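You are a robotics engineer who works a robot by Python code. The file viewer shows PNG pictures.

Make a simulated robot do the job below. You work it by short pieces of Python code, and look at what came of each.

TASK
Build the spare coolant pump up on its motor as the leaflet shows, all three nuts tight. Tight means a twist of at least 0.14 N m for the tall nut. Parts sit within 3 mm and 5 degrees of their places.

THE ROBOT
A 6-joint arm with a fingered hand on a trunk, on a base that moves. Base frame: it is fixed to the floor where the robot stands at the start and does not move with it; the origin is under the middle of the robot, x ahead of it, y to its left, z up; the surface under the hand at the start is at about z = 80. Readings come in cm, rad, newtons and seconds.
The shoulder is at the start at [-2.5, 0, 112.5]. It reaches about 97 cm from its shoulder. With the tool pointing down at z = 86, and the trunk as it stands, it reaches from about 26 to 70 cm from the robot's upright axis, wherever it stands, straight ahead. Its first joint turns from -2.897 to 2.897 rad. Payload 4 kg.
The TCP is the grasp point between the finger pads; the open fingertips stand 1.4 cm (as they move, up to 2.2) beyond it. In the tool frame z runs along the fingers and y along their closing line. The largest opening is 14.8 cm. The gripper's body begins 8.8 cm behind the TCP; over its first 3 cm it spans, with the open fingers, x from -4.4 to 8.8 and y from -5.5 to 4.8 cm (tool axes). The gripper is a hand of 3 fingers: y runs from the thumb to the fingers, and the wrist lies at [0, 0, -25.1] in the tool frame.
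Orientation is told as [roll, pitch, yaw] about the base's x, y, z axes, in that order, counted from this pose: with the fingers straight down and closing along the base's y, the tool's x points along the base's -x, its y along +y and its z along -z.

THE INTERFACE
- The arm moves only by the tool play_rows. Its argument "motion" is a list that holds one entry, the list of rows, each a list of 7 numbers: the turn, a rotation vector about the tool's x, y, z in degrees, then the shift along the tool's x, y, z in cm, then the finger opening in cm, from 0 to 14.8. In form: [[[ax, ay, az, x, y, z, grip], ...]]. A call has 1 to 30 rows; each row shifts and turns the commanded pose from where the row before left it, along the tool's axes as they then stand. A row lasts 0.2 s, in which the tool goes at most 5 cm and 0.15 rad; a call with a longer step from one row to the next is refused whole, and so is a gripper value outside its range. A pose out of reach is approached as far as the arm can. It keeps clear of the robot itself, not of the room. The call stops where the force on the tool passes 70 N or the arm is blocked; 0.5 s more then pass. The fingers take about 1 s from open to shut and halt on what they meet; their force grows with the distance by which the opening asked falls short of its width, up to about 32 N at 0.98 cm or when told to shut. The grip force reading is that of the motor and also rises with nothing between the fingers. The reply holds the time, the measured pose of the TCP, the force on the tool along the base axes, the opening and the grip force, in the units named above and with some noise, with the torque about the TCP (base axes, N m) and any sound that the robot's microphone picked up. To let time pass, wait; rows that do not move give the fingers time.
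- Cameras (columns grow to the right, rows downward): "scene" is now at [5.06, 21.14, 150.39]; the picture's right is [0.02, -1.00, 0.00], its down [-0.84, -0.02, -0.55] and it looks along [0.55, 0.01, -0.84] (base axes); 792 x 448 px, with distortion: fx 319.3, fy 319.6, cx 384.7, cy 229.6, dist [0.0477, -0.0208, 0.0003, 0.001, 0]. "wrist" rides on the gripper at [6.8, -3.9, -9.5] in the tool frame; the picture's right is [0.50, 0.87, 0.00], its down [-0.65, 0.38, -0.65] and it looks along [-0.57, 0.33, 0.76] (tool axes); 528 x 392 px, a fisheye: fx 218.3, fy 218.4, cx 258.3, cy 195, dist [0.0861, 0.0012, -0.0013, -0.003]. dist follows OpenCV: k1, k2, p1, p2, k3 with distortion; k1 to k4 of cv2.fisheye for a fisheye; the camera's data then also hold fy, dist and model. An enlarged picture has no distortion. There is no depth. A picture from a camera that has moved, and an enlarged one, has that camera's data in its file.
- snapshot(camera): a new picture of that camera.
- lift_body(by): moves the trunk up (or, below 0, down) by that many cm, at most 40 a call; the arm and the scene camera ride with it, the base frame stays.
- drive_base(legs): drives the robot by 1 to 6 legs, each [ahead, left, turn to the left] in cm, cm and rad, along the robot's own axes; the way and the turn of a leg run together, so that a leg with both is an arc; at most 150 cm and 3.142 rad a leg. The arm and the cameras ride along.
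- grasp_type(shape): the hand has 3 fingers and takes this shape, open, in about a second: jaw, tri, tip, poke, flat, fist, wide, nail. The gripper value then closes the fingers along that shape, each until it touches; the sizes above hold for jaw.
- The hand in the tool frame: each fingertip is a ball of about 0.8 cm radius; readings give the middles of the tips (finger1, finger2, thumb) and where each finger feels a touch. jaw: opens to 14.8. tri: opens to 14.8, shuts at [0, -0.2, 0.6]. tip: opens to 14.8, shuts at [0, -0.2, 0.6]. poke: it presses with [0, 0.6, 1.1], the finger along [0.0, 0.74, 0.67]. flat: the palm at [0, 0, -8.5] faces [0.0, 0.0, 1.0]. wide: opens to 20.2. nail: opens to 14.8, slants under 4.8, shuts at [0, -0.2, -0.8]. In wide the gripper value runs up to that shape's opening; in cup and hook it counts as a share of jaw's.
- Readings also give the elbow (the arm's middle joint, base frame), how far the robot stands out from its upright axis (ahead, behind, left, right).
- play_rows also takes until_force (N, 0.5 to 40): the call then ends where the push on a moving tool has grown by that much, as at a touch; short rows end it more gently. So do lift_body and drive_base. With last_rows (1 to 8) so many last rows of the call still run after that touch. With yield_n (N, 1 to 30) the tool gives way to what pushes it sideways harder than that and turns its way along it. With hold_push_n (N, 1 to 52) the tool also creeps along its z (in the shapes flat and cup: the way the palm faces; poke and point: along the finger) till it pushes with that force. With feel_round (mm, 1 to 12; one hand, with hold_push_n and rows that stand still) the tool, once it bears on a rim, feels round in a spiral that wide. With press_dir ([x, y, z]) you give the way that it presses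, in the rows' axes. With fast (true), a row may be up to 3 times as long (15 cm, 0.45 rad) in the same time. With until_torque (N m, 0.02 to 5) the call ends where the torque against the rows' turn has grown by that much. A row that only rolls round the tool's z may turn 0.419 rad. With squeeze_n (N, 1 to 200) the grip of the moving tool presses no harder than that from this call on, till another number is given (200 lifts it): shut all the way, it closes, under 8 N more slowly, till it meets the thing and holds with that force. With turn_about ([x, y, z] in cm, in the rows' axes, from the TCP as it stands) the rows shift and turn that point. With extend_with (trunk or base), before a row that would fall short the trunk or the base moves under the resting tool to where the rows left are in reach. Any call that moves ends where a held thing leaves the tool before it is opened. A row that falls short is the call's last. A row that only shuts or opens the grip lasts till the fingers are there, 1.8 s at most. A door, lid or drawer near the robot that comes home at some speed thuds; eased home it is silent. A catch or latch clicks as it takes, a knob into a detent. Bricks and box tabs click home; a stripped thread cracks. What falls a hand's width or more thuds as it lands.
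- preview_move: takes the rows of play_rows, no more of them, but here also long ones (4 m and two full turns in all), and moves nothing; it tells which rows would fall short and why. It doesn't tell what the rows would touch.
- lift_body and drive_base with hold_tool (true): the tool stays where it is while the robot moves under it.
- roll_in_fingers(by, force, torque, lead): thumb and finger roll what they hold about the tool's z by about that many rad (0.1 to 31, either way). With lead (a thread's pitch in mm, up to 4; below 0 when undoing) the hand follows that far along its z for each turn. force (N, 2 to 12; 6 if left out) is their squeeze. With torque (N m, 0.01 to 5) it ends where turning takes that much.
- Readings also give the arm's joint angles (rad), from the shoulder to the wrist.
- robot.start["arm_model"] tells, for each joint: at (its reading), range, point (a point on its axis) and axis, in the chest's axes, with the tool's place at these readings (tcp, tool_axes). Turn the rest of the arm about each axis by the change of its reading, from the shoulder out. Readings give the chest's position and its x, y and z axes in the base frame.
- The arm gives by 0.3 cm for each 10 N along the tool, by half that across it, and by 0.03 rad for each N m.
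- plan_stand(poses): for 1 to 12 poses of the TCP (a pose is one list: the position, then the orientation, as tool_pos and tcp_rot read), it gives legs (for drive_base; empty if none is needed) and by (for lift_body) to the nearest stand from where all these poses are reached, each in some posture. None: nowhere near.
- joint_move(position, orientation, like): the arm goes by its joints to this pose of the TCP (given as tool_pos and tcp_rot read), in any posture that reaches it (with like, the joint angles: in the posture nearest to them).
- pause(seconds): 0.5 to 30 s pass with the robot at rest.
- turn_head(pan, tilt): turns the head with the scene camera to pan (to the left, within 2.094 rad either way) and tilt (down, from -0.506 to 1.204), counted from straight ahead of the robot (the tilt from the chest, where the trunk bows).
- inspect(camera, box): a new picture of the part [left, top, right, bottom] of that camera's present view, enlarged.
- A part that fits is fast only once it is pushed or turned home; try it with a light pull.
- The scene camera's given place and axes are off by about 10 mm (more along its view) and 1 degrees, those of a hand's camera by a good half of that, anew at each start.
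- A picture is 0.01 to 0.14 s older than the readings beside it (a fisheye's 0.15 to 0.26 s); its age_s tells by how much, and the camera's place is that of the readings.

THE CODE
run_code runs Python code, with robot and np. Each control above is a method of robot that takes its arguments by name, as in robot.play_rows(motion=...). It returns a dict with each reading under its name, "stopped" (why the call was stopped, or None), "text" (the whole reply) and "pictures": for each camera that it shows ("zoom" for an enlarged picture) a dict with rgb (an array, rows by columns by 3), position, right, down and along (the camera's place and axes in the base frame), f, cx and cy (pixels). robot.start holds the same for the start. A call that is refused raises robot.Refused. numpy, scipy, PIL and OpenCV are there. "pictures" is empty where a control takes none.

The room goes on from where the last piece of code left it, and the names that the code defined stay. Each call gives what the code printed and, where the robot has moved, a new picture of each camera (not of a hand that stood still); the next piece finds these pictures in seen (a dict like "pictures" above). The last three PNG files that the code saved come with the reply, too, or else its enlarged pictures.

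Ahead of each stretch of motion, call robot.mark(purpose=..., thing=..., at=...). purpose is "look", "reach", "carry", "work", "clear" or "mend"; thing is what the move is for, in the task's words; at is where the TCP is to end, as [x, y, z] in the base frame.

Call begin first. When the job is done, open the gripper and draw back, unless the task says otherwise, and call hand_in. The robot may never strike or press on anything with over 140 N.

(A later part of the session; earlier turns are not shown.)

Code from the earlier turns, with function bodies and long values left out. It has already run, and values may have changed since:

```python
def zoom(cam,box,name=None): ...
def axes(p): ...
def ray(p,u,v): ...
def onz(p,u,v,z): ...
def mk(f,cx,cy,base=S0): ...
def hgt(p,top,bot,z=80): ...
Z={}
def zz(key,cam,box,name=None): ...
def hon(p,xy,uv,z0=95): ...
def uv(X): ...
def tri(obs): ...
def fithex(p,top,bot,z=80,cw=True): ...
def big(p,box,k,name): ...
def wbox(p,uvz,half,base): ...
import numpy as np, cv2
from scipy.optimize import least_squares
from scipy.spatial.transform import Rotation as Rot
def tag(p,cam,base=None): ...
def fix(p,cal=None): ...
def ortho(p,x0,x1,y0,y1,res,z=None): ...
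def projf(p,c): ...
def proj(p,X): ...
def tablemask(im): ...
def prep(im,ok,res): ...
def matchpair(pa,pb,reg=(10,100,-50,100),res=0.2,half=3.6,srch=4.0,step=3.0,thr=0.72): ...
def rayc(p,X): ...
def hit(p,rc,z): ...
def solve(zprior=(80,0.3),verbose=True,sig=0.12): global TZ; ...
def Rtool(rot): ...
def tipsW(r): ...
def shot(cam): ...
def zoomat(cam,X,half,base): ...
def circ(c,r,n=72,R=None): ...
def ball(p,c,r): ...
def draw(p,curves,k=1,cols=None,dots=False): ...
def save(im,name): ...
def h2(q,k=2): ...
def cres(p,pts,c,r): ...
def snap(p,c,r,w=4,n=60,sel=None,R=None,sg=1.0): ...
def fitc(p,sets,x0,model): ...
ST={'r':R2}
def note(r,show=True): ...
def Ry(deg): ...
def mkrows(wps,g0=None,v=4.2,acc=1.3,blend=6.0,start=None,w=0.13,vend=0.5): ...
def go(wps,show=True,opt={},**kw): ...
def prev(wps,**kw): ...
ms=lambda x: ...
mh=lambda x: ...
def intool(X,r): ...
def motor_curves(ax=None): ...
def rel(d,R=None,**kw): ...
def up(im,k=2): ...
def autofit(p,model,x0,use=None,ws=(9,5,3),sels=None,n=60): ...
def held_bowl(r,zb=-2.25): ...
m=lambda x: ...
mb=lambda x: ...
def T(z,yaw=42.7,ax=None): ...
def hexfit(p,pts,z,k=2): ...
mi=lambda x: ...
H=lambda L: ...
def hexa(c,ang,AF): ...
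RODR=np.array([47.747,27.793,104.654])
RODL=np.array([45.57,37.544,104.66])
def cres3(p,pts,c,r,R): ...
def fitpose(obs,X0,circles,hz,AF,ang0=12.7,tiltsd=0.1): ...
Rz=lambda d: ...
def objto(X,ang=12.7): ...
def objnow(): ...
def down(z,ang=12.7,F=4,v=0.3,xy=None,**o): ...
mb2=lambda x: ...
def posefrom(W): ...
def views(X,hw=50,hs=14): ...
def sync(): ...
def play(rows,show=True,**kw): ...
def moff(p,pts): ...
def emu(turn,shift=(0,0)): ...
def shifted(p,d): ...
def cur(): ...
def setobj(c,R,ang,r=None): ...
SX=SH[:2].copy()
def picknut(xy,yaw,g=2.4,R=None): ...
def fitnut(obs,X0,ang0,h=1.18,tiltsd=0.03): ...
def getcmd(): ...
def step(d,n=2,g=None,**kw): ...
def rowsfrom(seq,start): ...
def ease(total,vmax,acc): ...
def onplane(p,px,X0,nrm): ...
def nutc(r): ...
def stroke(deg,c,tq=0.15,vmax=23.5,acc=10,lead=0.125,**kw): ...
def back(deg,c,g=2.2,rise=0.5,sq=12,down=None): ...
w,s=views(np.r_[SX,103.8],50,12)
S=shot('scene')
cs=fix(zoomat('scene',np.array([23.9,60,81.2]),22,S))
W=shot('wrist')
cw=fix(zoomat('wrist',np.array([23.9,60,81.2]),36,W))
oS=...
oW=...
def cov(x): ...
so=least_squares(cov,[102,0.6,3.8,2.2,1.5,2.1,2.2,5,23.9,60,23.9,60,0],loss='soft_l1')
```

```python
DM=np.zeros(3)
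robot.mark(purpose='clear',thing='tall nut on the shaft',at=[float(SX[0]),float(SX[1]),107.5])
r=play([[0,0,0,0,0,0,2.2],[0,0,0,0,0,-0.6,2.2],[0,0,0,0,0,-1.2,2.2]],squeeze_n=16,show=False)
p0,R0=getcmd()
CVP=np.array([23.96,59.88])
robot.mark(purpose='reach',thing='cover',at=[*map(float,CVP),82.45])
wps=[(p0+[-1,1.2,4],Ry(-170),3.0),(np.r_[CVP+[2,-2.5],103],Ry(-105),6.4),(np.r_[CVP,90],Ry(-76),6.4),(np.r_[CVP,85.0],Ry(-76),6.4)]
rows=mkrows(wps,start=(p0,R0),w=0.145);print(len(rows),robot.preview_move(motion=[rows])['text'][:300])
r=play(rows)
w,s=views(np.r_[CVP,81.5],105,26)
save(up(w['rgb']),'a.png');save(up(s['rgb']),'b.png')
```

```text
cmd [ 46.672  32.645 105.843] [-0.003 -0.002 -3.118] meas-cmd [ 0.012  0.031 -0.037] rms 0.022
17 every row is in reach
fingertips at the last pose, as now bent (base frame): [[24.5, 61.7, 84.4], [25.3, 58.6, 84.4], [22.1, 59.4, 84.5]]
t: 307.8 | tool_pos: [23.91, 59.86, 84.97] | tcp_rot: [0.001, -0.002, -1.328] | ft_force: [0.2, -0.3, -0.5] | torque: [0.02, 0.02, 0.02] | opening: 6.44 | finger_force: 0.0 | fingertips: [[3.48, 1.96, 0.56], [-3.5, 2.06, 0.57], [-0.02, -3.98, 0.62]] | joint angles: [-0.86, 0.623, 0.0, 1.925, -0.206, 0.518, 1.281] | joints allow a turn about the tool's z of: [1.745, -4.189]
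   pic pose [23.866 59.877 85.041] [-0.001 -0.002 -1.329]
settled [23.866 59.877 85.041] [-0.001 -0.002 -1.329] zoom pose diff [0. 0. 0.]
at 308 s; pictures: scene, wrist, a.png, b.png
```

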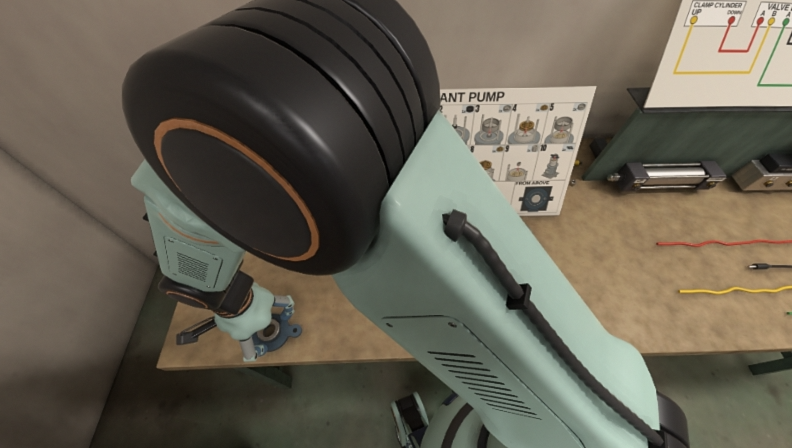

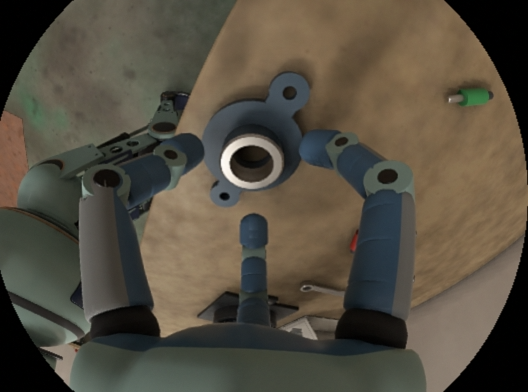

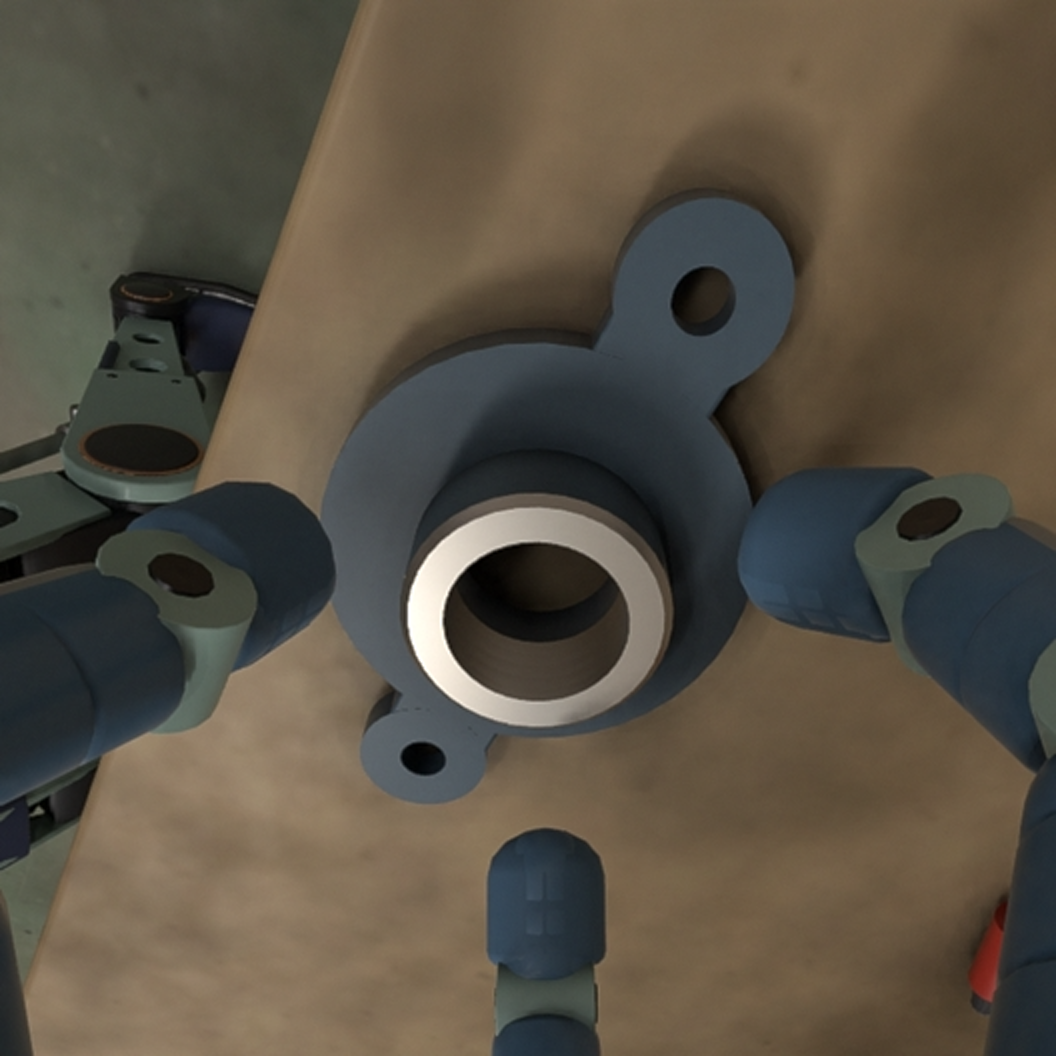

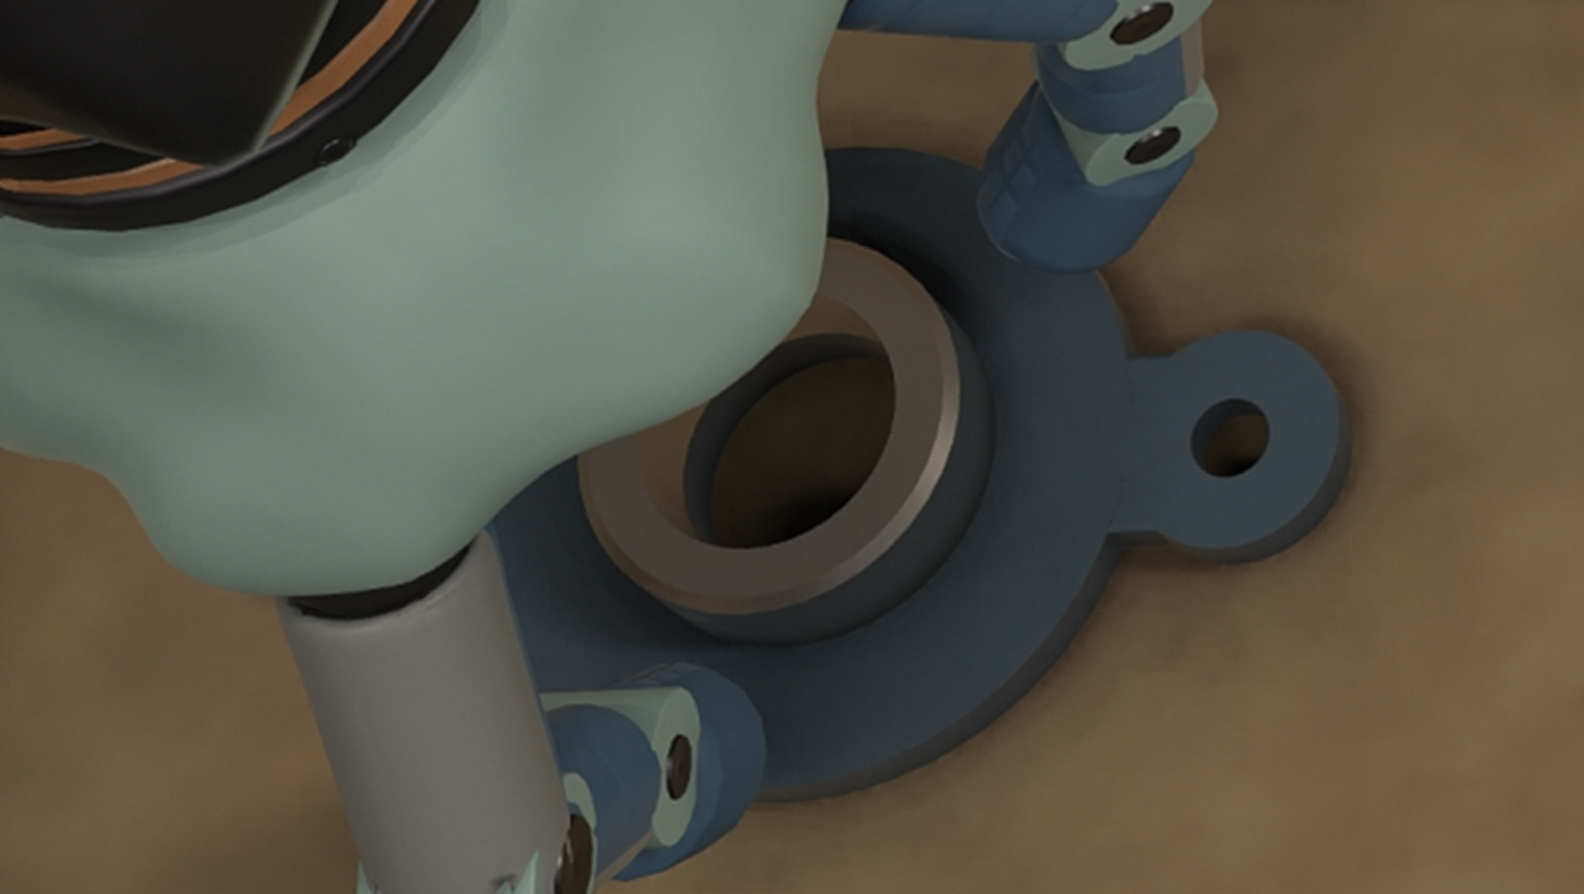

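```python
CG=dict(plate=(0.7,3.8),pbot=(0,3.8),ri=(2.5,1.5),rtop=(2.5,2.05),nbot=(0.7,2.2),ribot=(0.7,1.5))
def fitcov(obs,X0,th0,tiltsd=0.1,zsd=None):
    def pose(x): 
        R=Rot.from_rotvec([x[3],x[4],0]).as_matrix();return x[:3],R,R@np.array([np.cos(np.radians(x[5])),np.sin(np.radians(x[5])),0])
    def f(x):
        c,R,e=pose(x);res=[x[3]/tiltsd,x[4]/tiltsd]+([(x[2]-X0[2])/zsd] if zsd else [])
        for p,o in obs:
            for k,v in o.items():
                if k in('hL','hR'): res+=list(2*(proj(p,c+R[:,2]*0.7+(5 if k=='hL' else -5)*e)[0]-h2(v)))
                else: res+=cres3(p,np.array(H(v)),c+R[:,2]*CG[k][0],CG[k][1],R)
        return res
    so=least_squares(f,[*X0,0,0,th0],loss='soft_l1',x_scale=[.1,.1,.1,.02,.02,2]);c,R,e=pose(so.x)
    print('cover base',c,'tilt',np.degrees(so.x[3:5]),'ears',so.x[5].round(2),'res',np.abs(so.fun).mean().round(2))
    ims=[draw(p,[circ(c+R[:,2]*h_,r_,R=R) for h_,r_ in CG.values()]+[circ(c+R[:,2]*0.7+s_*e,0.46,R=R) for s_ in(5,-5)],k=2) for p,o in obs]
    return c,R,e,ims
o={'hL':(703,301),'hR':(423,758),'ri':[(444,620),(470,565),(537,542),(605,565),(629,620),(600,680),(537,701),(470,678)],
 'rtop':[(409,620),(440,545),(537,506),(630,545),(665,620),(620,698),(537,726),(450,697)],
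 'plate':[(330,500),(365,420),(440,365),(540,342),(590,349),(715,425),(750,505),(720,655),(660,710),(560,737)],'nbot':[(440,490),(537,450),(635,490)]}
c,R,e,ims=fitcov([(w,o)],np.r_[CVP,80],104,tiltsd=0.002)
print('rel TCP',c-ST['r']['tool_pos']);save(ims[0],'a.png')
```

```text
cover base [24.006 59.802 80.32 ] tilt [-0.026 -0.021] ears 103.99 res 0.65
rel TCP [ 0.14  -0.075 -4.721]
at 308 s; pictures: a.png
```

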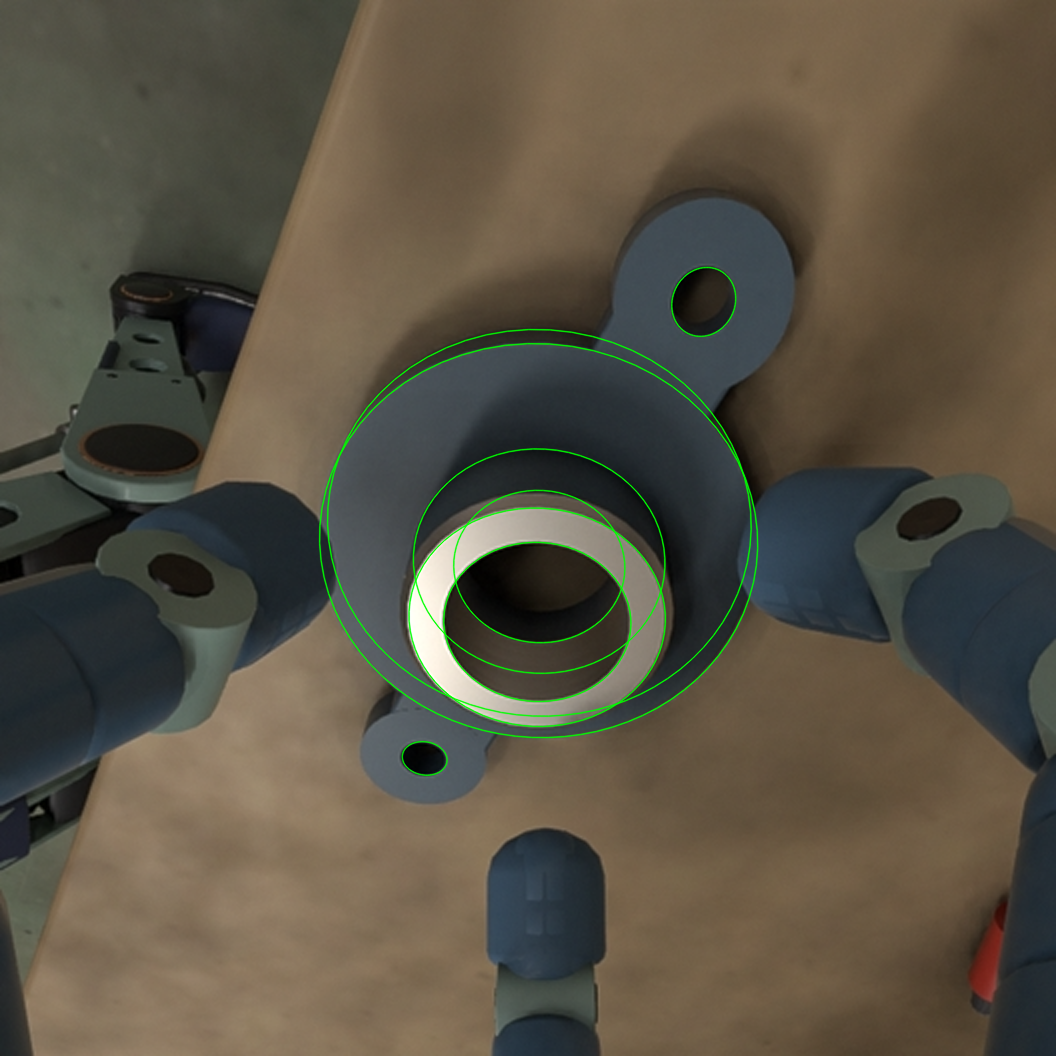

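```python
R0=cur()[1];d=np.array([0.13,-0.07,-2.4])
r=play([[0,0,0,*map(float,R0.T@d*f),g] for f,g in [(0.2,6.2),(0.25,6.0),(0.25,5.8),(0.2,5.8),(0.1,5.8)]],until_force=4)
if not r['stopped']:
    r=play([[0,0,0,0,0,0,0.0]]*2,squeeze_n=18)
w,s=views(np.r_[CVP,81.5],125,26)
save(up(w['rgb']),'a.png')
```

```text
t: 309.3 | tool_pos: [24.13, 59.86, 82.67] | tcp_rot: [0.001, -0.002, -1.328] | ft_force: [-0.7, 0.6, 0.5] | torque: [-0.01, 0.02, -0.03] | opening: 5.8 | finger_force: 0.0 | fingertips: [[3.15, 1.93, 0.61], [-3.22, 1.83, 0.58], [0.03, -3.74, 0.6]] | touch: [-, [-3.22, 1.79, 1.5], -] | joint angles: [-0.852, 0.675, 0.0, 1.916, -0.223, 0.473, 1.293] | joints allow a turn about the tool's z of: [1.745, -4.189]
   pic pose [24.146 59.846 82.636] [-0.    -0.001 -1.328]
t: 310.6 | tool_pos: [24.28, 59.78, 82.61] | tcp_rot: [0.001, -0.003, -1.328] | ft_force: [-0.3, -1.4, 0.7] | mean force: [0.02, -0.07, 1.08] | torque: [-0.02, -0.03, -0.03] | opening: 4.44 | finger_force: 18.2 | fingertips: [[2.84, 1.53, 0.49], [-2.23, 1.29, 0.46], [0.01, -2.98, 0.65]] | touch: [-, [-1.63, 1.01, 0.48], [0.04, -2.32, 0.56]] | joint angles: [-0.852, 0.675, 0.0, 1.916, -0.223, 0.473, 1.293] | joints allow a turn about the tool's z of: [1.745, -4.189]
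   pic pose [24.183 59.725 82.536] [ 0.001 -0.002 -1.328]
settled [24.183 59.725 82.536] [ 0.001 -0.002 -1.328] zoom pose diff [0. 0. 0.]
at 311 s; pictures: scene, wrist, a.png
```

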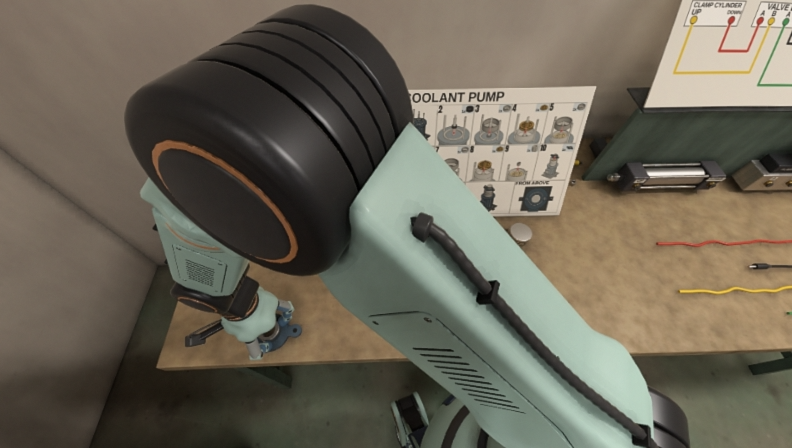

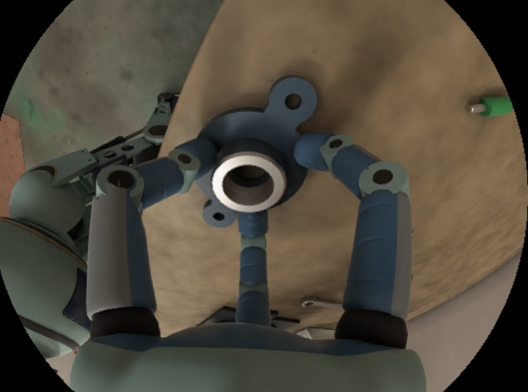

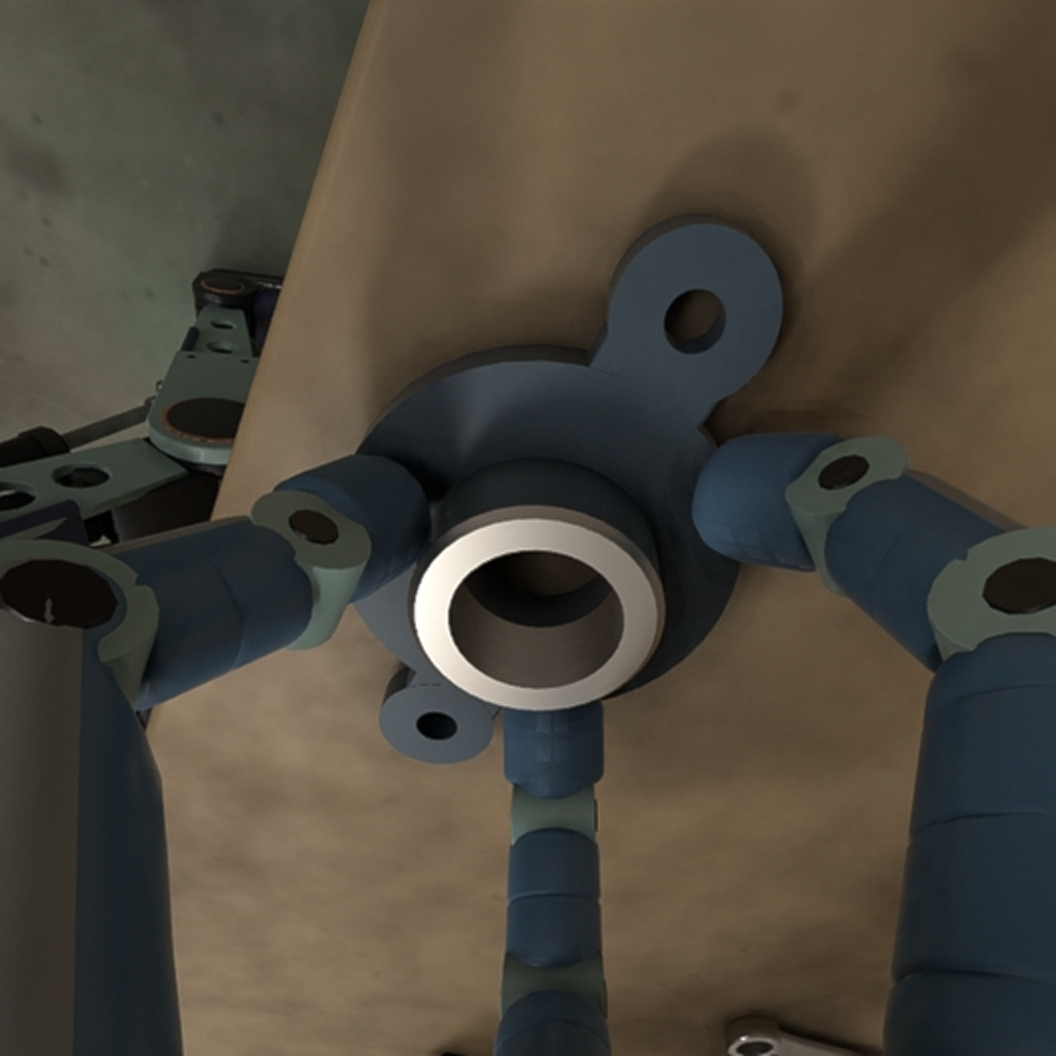

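```python
o={'hL':(695,321),'hR':(436,726),'ri':[(448,620),(475,572),(537,551),(598,572),(623,620),(598,668),(537,688),(475,668)],
 'rtop':[(415,620),(450,550),(537,518),(622,550),(655,620),(620,683),(537,709),(452,683)],
 'plate':[(360,445),(430,382),(530,361),(590,366)],'nbot':[(450,490),(537,458),(625,490)]}
c,R,e,ims=fitcov([(w,o)],np.r_[CVP,80],104,tiltsd=0.05)
print('rel TCP',c-ST['r']['tool_pos'],'tool',cur()[1].T@(c-ST['r']['tool_pos']));save(ims[0],'a.png')
```

```text
cover base [24.04  59.698 80.442] tilt [-0.143  0.659] ears 104.0 res 0.54
rel TCP [-0.142 -0.027 -2.094] tool [ 0.012 -0.147  2.094]
at 311 s; pictures: a.png
```

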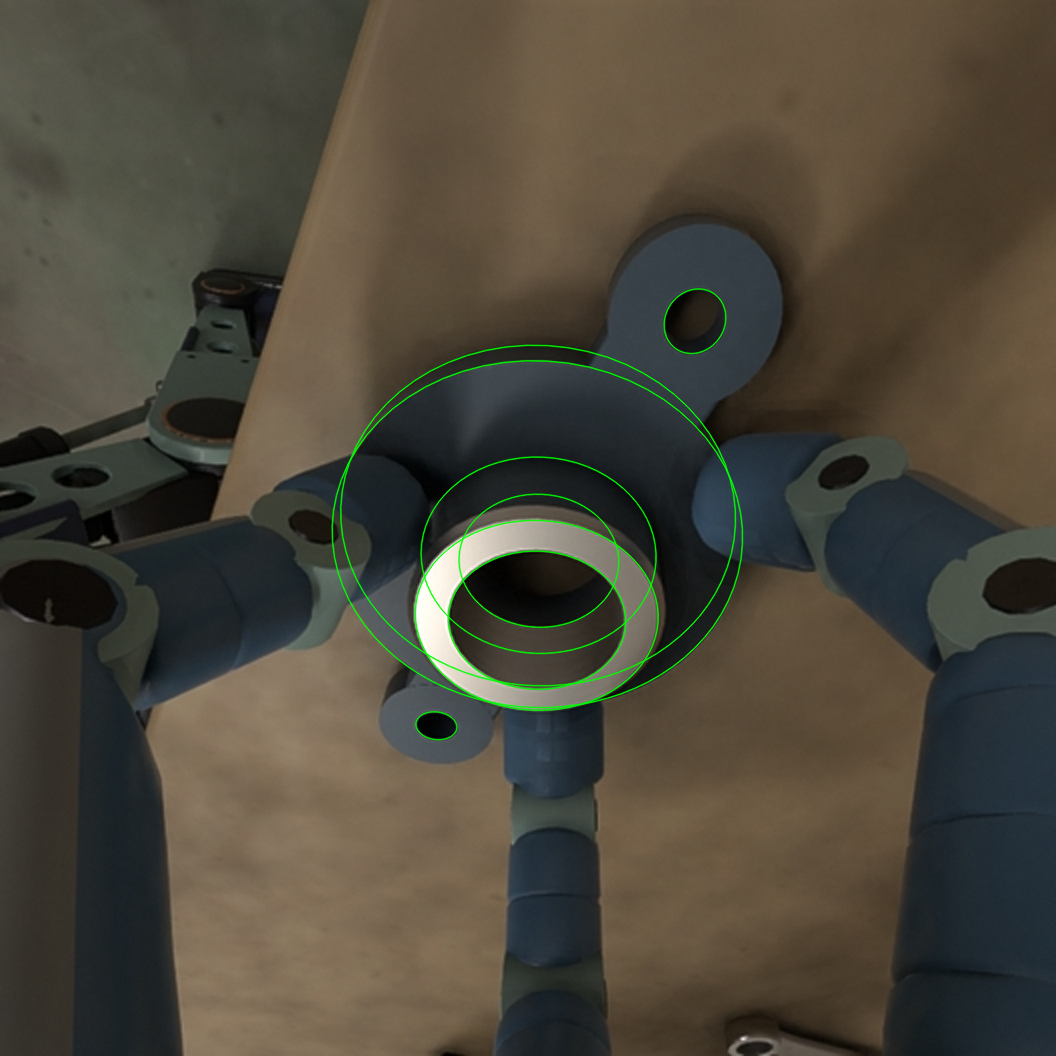

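```python
robot.mark(purpose='mend',thing='cover',at=[24.05,59.75,82.85])
r=play([[0,0,0,0,0,0,5.4],[0,0,0,0.02,-0.1,-0.3,5.4],[0,0,0,0,0,0,5.4],[0,0,0,0,0,0,0.0],[0,0,0,0,0,0,0.0]],squeeze_n=18)
print(nutc(r))
w,s=views(np.r_[CVP,81.5],125,26)
save(up(w['rgb']),'a.png')
```

```text
t: 313.2 | tool_pos: [23.83, 59.93, 82.87] | tcp_rot: [0.001, -0.002, -1.328] | ft_force: [-1.2, 0.1, -0.5] | mean force: [-0.06, 0.32, 0.2] | torque: [0.0, 0.04, 0.0] | opening: 3.89 | finger_force: 12.6 | fingertips: [[2.43, 1.38, 0.65], [-2.23, 1.29, 0.46], [0.02, -2.62, 0.58]] | touch: [[2.04, 1.22, 0.59], [-1.78, 1.09, 0.47], [-0.03, -2.1, 0.48]] | joint angles: [-0.855, 0.668, 0.0, 1.92, -0.222, 0.476, 1.293] | joints allow a turn about the tool's z of: [1.745, -4.189]
   pic pose [23.918 59.679 82.855] [-0.001 -0.001 -1.328]
(array([0.126, 0.044]), array([2.794, 2.576, 2.62 ]))
settled [23.918 59.679 82.855] [-0.001 -0.001 -1.328] zoom pose diff [0. 0. 0.]
at 313 s; pictures: scene, wrist, a.png
```

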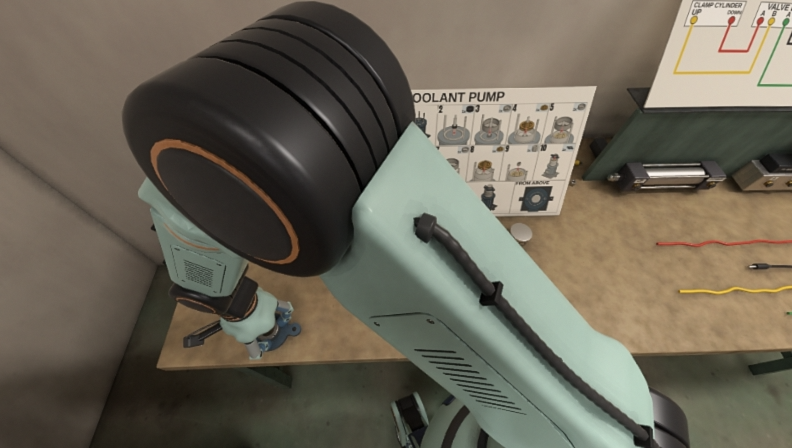

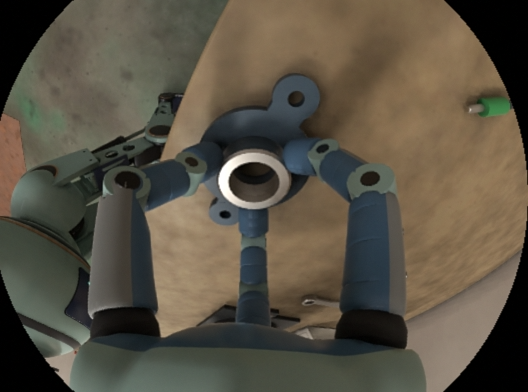

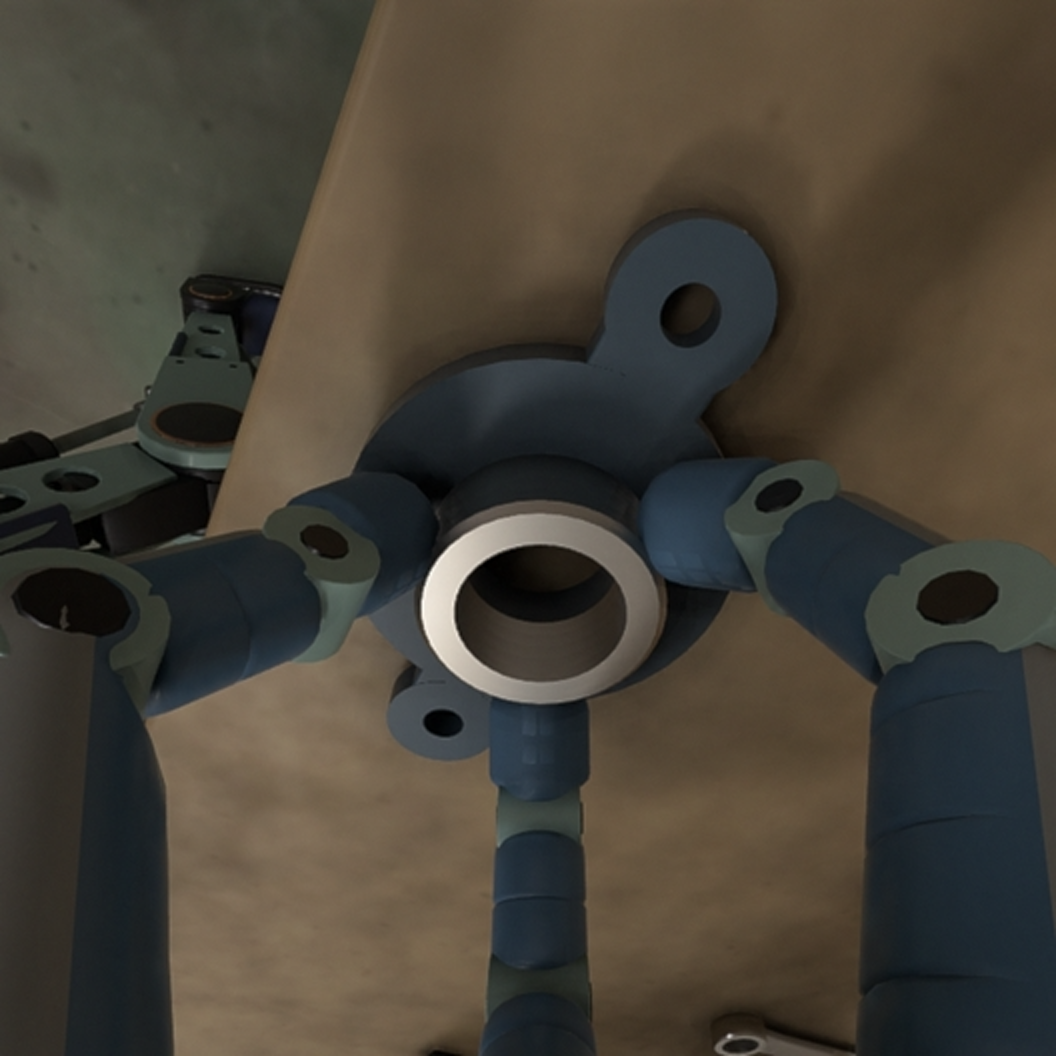

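```python
p0,R0=getcmd()
robot.mark(purpose='carry',thing='cover',at=[float(SX[0]),float(SX[1]),104.65])
Rc=Ry(-77.3);tgt=np.r_[SX,108.1]-Rc@np.array([0.12,0.04,0])
wps=[(p0+[0,0,8],None,0),(np.r_[SX+[-10,12],111.5],Rc,0),(np.r_[tgt[:2],111.5],Rc,0),(tgt,Rc,0)]
rows=mkrows(wps,start=(p0,R0),v=3.8,acc=1.0,blend=7,vend=0.3);print(len(rows),robot.preview_move(motion=[rows])['text'][:300])
r=play(rows)
w,s=views(np.r_[SX,105.3],125,27)
save(up(w['rgb']),'a.png');save(up(s['rgb']),'b.png')
```

```text
cmd [23.981 59.805 82.89 ] [ 0.     0.    -1.326] meas-cmd [-0.062 -0.126 -0.035] rms 0.022
18 every row is in reach
fingertips at the last pose, as now bent (base frame): [[47.4, 35.2, 107.5], [48.3, 30.7, 107.6], [44.1, 32.0, 107.6]]
t: 317.1 | tool_pos: [46.61, 32.47, 108.22] | tcp_rot: [-0.002, 0.002, -1.345] | ft_force: [-0.5, 0.7, -4.3] | torque: [-0.02, 0.02, -0.03] | opening: 3.82 | finger_force: 18.2 | fingertips: [[2.45, 1.3, 0.58], [-2.07, 1.36, 0.49], [-0.02, -2.47, 0.47]] | touch: [[1.94, 1.08, 0.57], [-1.74, 1.11, 0.54], [0.03, -2.11, 0.48]] | joint angles: [-0.028, -0.037, 0.0, 2.066, -0.002, 0.983, 0.29] | joints allow a turn about the tool's z of: [2.618, -3.316]
   pic pose [ 46.856  32.357 108.139] [-0.003  0.001 -1.346]
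settled [ 46.856  32.357 108.139] [-0.003  0.001 -1.346] zoom pose diff [0. 0. 0.]
at 317 s; pictures: scene, wrist, a.png, b.png
```

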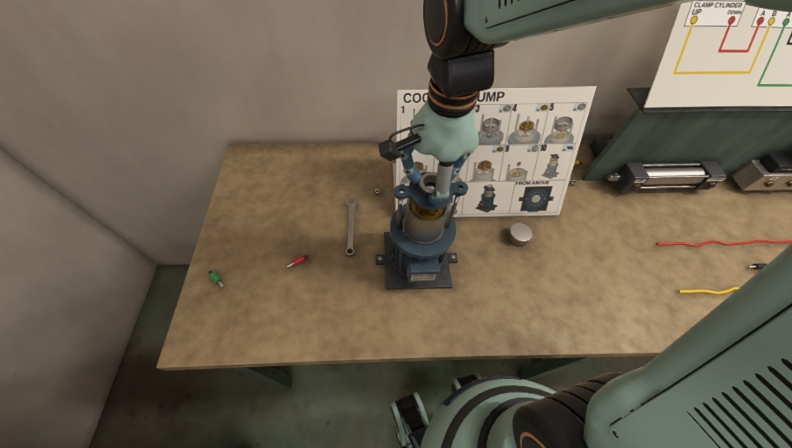

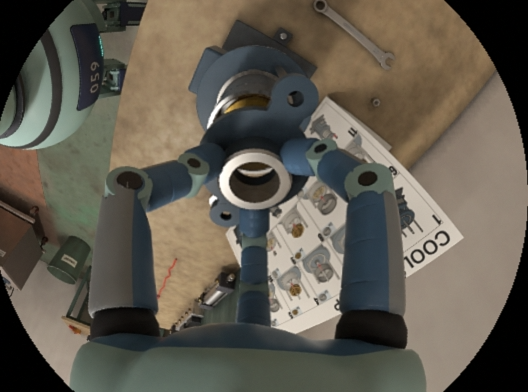

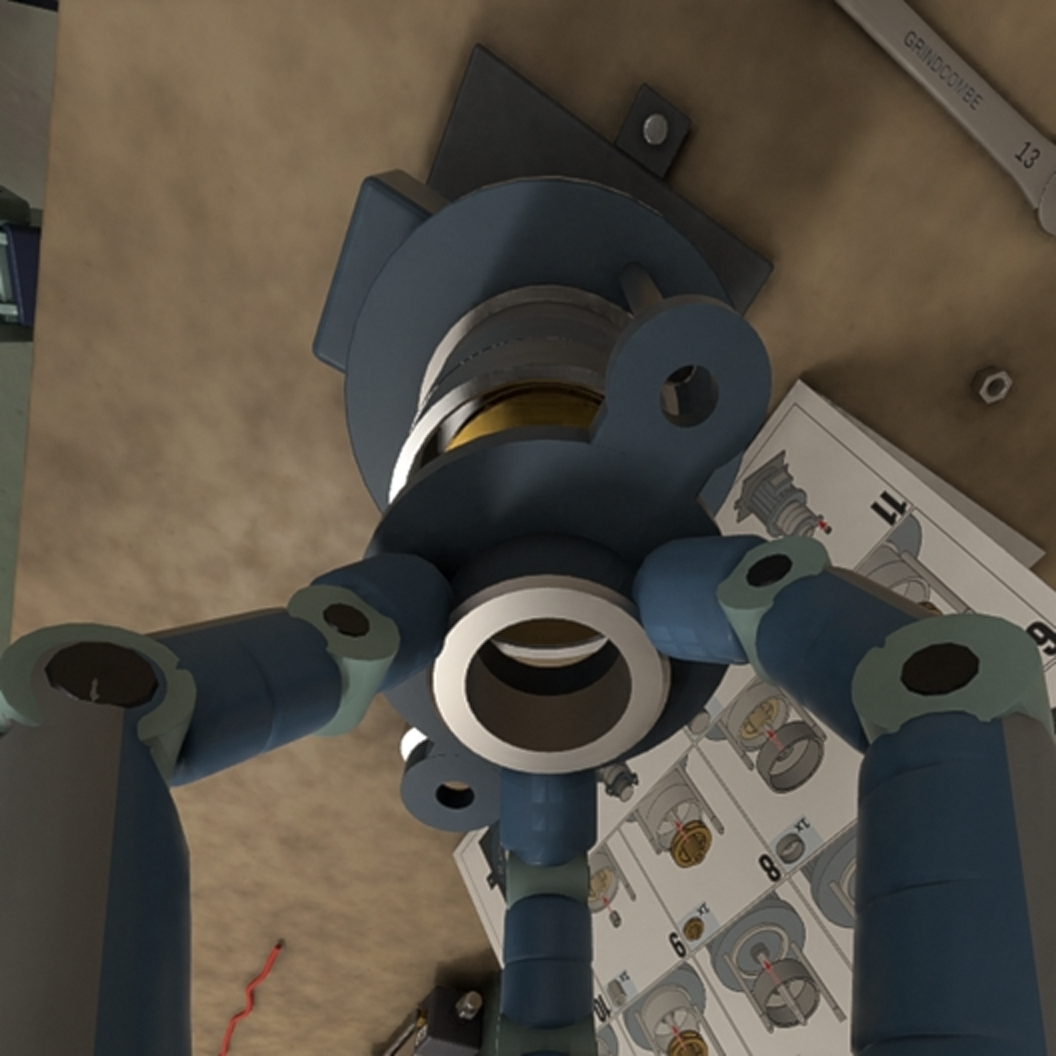

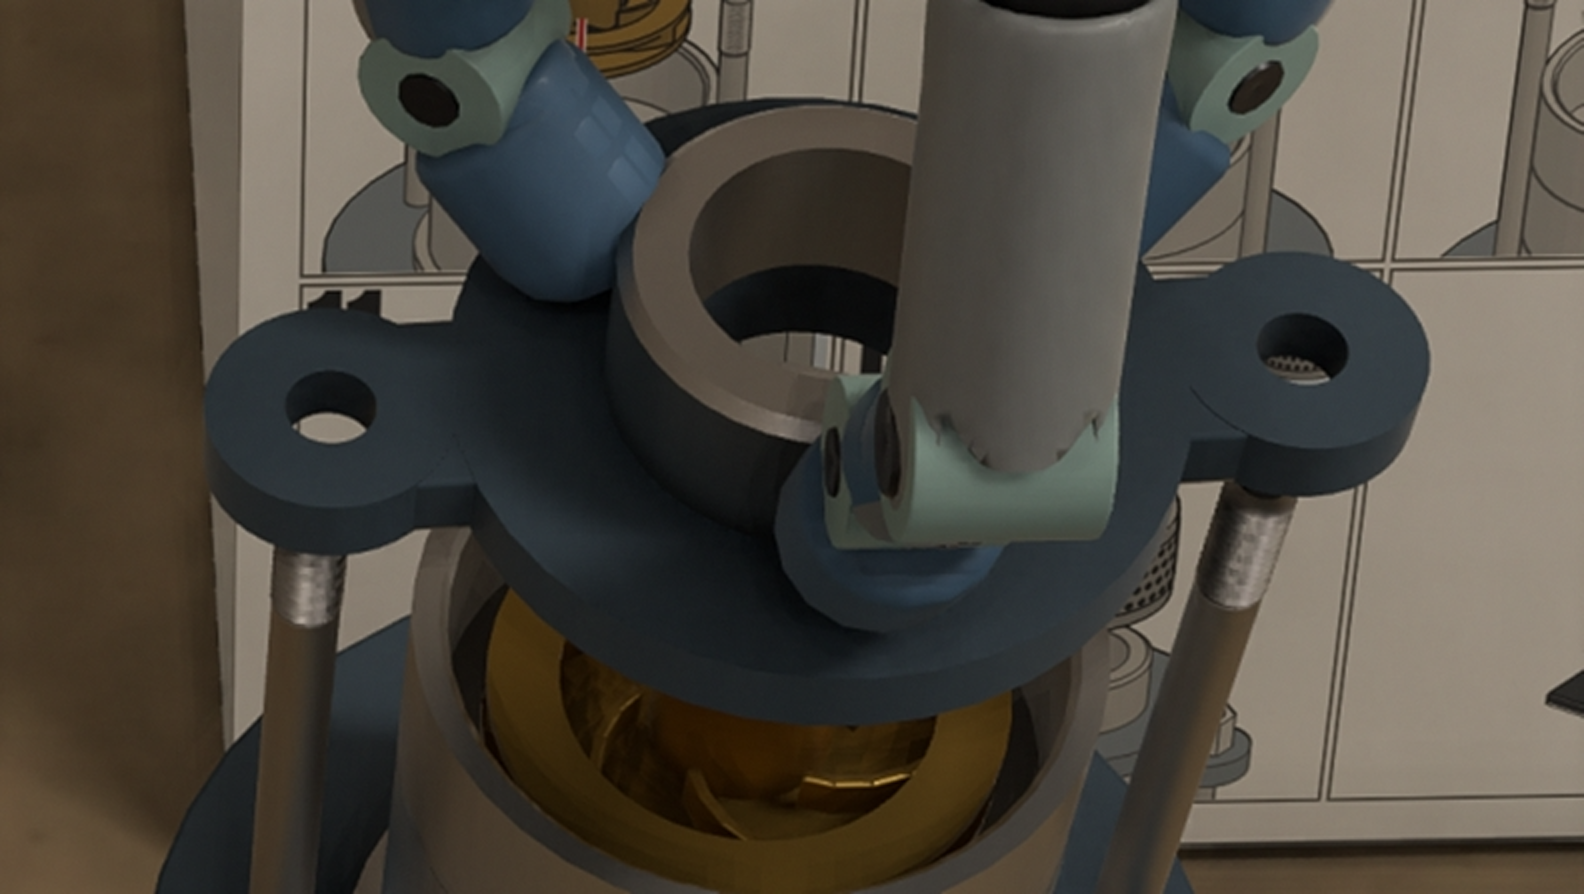

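```python
oW={'hL':(689,396),'hR':(455,795),'ri':[(466,685),(492,638),(550,618),(608,638),(633,685),(608,733),(550,752),(492,733)],
 'rtop':[(435,685),(468,618),(550,586),(632,618),(664,685),(630,748),(550,772),(470,746)],'plate':[(385,520),(440,466),(520,442),(590,443)],'nbot':[(470,560),(545,535),(620,560)]}
oS={'hL':(331,407),'hR':(1302,348),'ri':[(690,265),(730,185),(840,148),(905,163),(735,343),(820,374)],
 'rtop':[(632,265),(670,165),(830,106),(910,120),(690,370),(790,413)],'plate':[(455,320),(480,490),(580,610),(720,672),(850,680),(1000,645),(1130,550),(1183,445)],'pbot':[(520,595),(640,680),(830,724),(1000,690),(1120,600)]}
cW,RW,eW,imW=fitcov([(w,oW)],np.r_[SX,105.7],102.7)
cS,RS,eS,imS=fitcov([(s,oS)],np.r_[SX,105.7],102.7,tiltsd=0.03,zsd=0.1)
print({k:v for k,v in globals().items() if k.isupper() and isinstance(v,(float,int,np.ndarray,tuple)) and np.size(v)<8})
def motorcurves(d):
    d=np.array(d);L=[circ(np.r_[SX,102.25]+d,3.8),circ(np.r_[SX,102.25]+d,3.5),circ(np.r_[SX,94.66]+d,6.3)]
    for X in (RODL,RODR): L+=[circ(X+d,0.28),circ(X+d-[0,0,1.9],0.4),circ(X+d-[0,0,10],0.4)]
    return L
save(draw(w,motorcurves([0,0,0]),k=2),'a.png');save(draw(s,motorcurves([0,0,0]),k=2),'b.png');save(imS[0],'c.png')
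```

```text
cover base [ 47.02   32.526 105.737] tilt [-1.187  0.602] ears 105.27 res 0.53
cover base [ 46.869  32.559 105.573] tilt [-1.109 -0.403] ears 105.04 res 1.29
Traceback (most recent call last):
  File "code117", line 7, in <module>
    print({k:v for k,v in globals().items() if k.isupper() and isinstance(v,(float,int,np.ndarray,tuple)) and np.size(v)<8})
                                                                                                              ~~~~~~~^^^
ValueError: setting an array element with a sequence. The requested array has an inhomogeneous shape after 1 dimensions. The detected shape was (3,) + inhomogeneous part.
at 317 s; pictures: none, as the robot has not moved
```

```python
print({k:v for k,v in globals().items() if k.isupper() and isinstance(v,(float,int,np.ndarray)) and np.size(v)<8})
def motorcurves(d):
    d=np.array(d);L=[circ(np.r_[SX,102.25]+d,3.8),circ(np.r_[SX,102.25]+d,3.5),circ(np.r_[SX,94.66]+d,6.3)]
    for X in (RODL,RODR): L+=[circ(X+d,0.28),circ(X+d-[0,0,1.9],0.4),circ(X+d-[0,0,10],0.4)]
    return L
save(draw(w,motorcurves([0,0,0]),k=2),'a.png');save(draw(s,motorcurves([0,0,0]),k=2),'b.png');save(imS[0],'c.png')
```

```text
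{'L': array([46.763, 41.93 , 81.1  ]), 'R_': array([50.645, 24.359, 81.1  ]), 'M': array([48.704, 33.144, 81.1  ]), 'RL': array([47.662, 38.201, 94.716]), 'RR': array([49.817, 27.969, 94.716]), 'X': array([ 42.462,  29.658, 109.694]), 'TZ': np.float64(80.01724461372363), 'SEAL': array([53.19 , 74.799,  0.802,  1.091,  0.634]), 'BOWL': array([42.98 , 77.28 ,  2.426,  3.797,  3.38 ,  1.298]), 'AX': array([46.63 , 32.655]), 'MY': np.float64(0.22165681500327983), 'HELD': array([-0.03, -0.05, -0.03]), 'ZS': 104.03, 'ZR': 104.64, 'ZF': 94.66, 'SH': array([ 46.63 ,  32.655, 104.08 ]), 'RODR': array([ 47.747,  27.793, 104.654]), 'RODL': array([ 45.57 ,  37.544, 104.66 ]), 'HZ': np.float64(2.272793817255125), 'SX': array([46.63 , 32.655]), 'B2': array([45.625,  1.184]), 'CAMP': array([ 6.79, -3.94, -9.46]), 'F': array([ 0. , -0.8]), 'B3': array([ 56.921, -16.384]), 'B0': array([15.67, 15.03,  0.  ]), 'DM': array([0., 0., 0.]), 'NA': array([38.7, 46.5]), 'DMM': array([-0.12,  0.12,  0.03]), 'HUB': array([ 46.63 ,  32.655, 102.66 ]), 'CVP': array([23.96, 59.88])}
at 317 s; pictures: a.png, b.png, c.png
```

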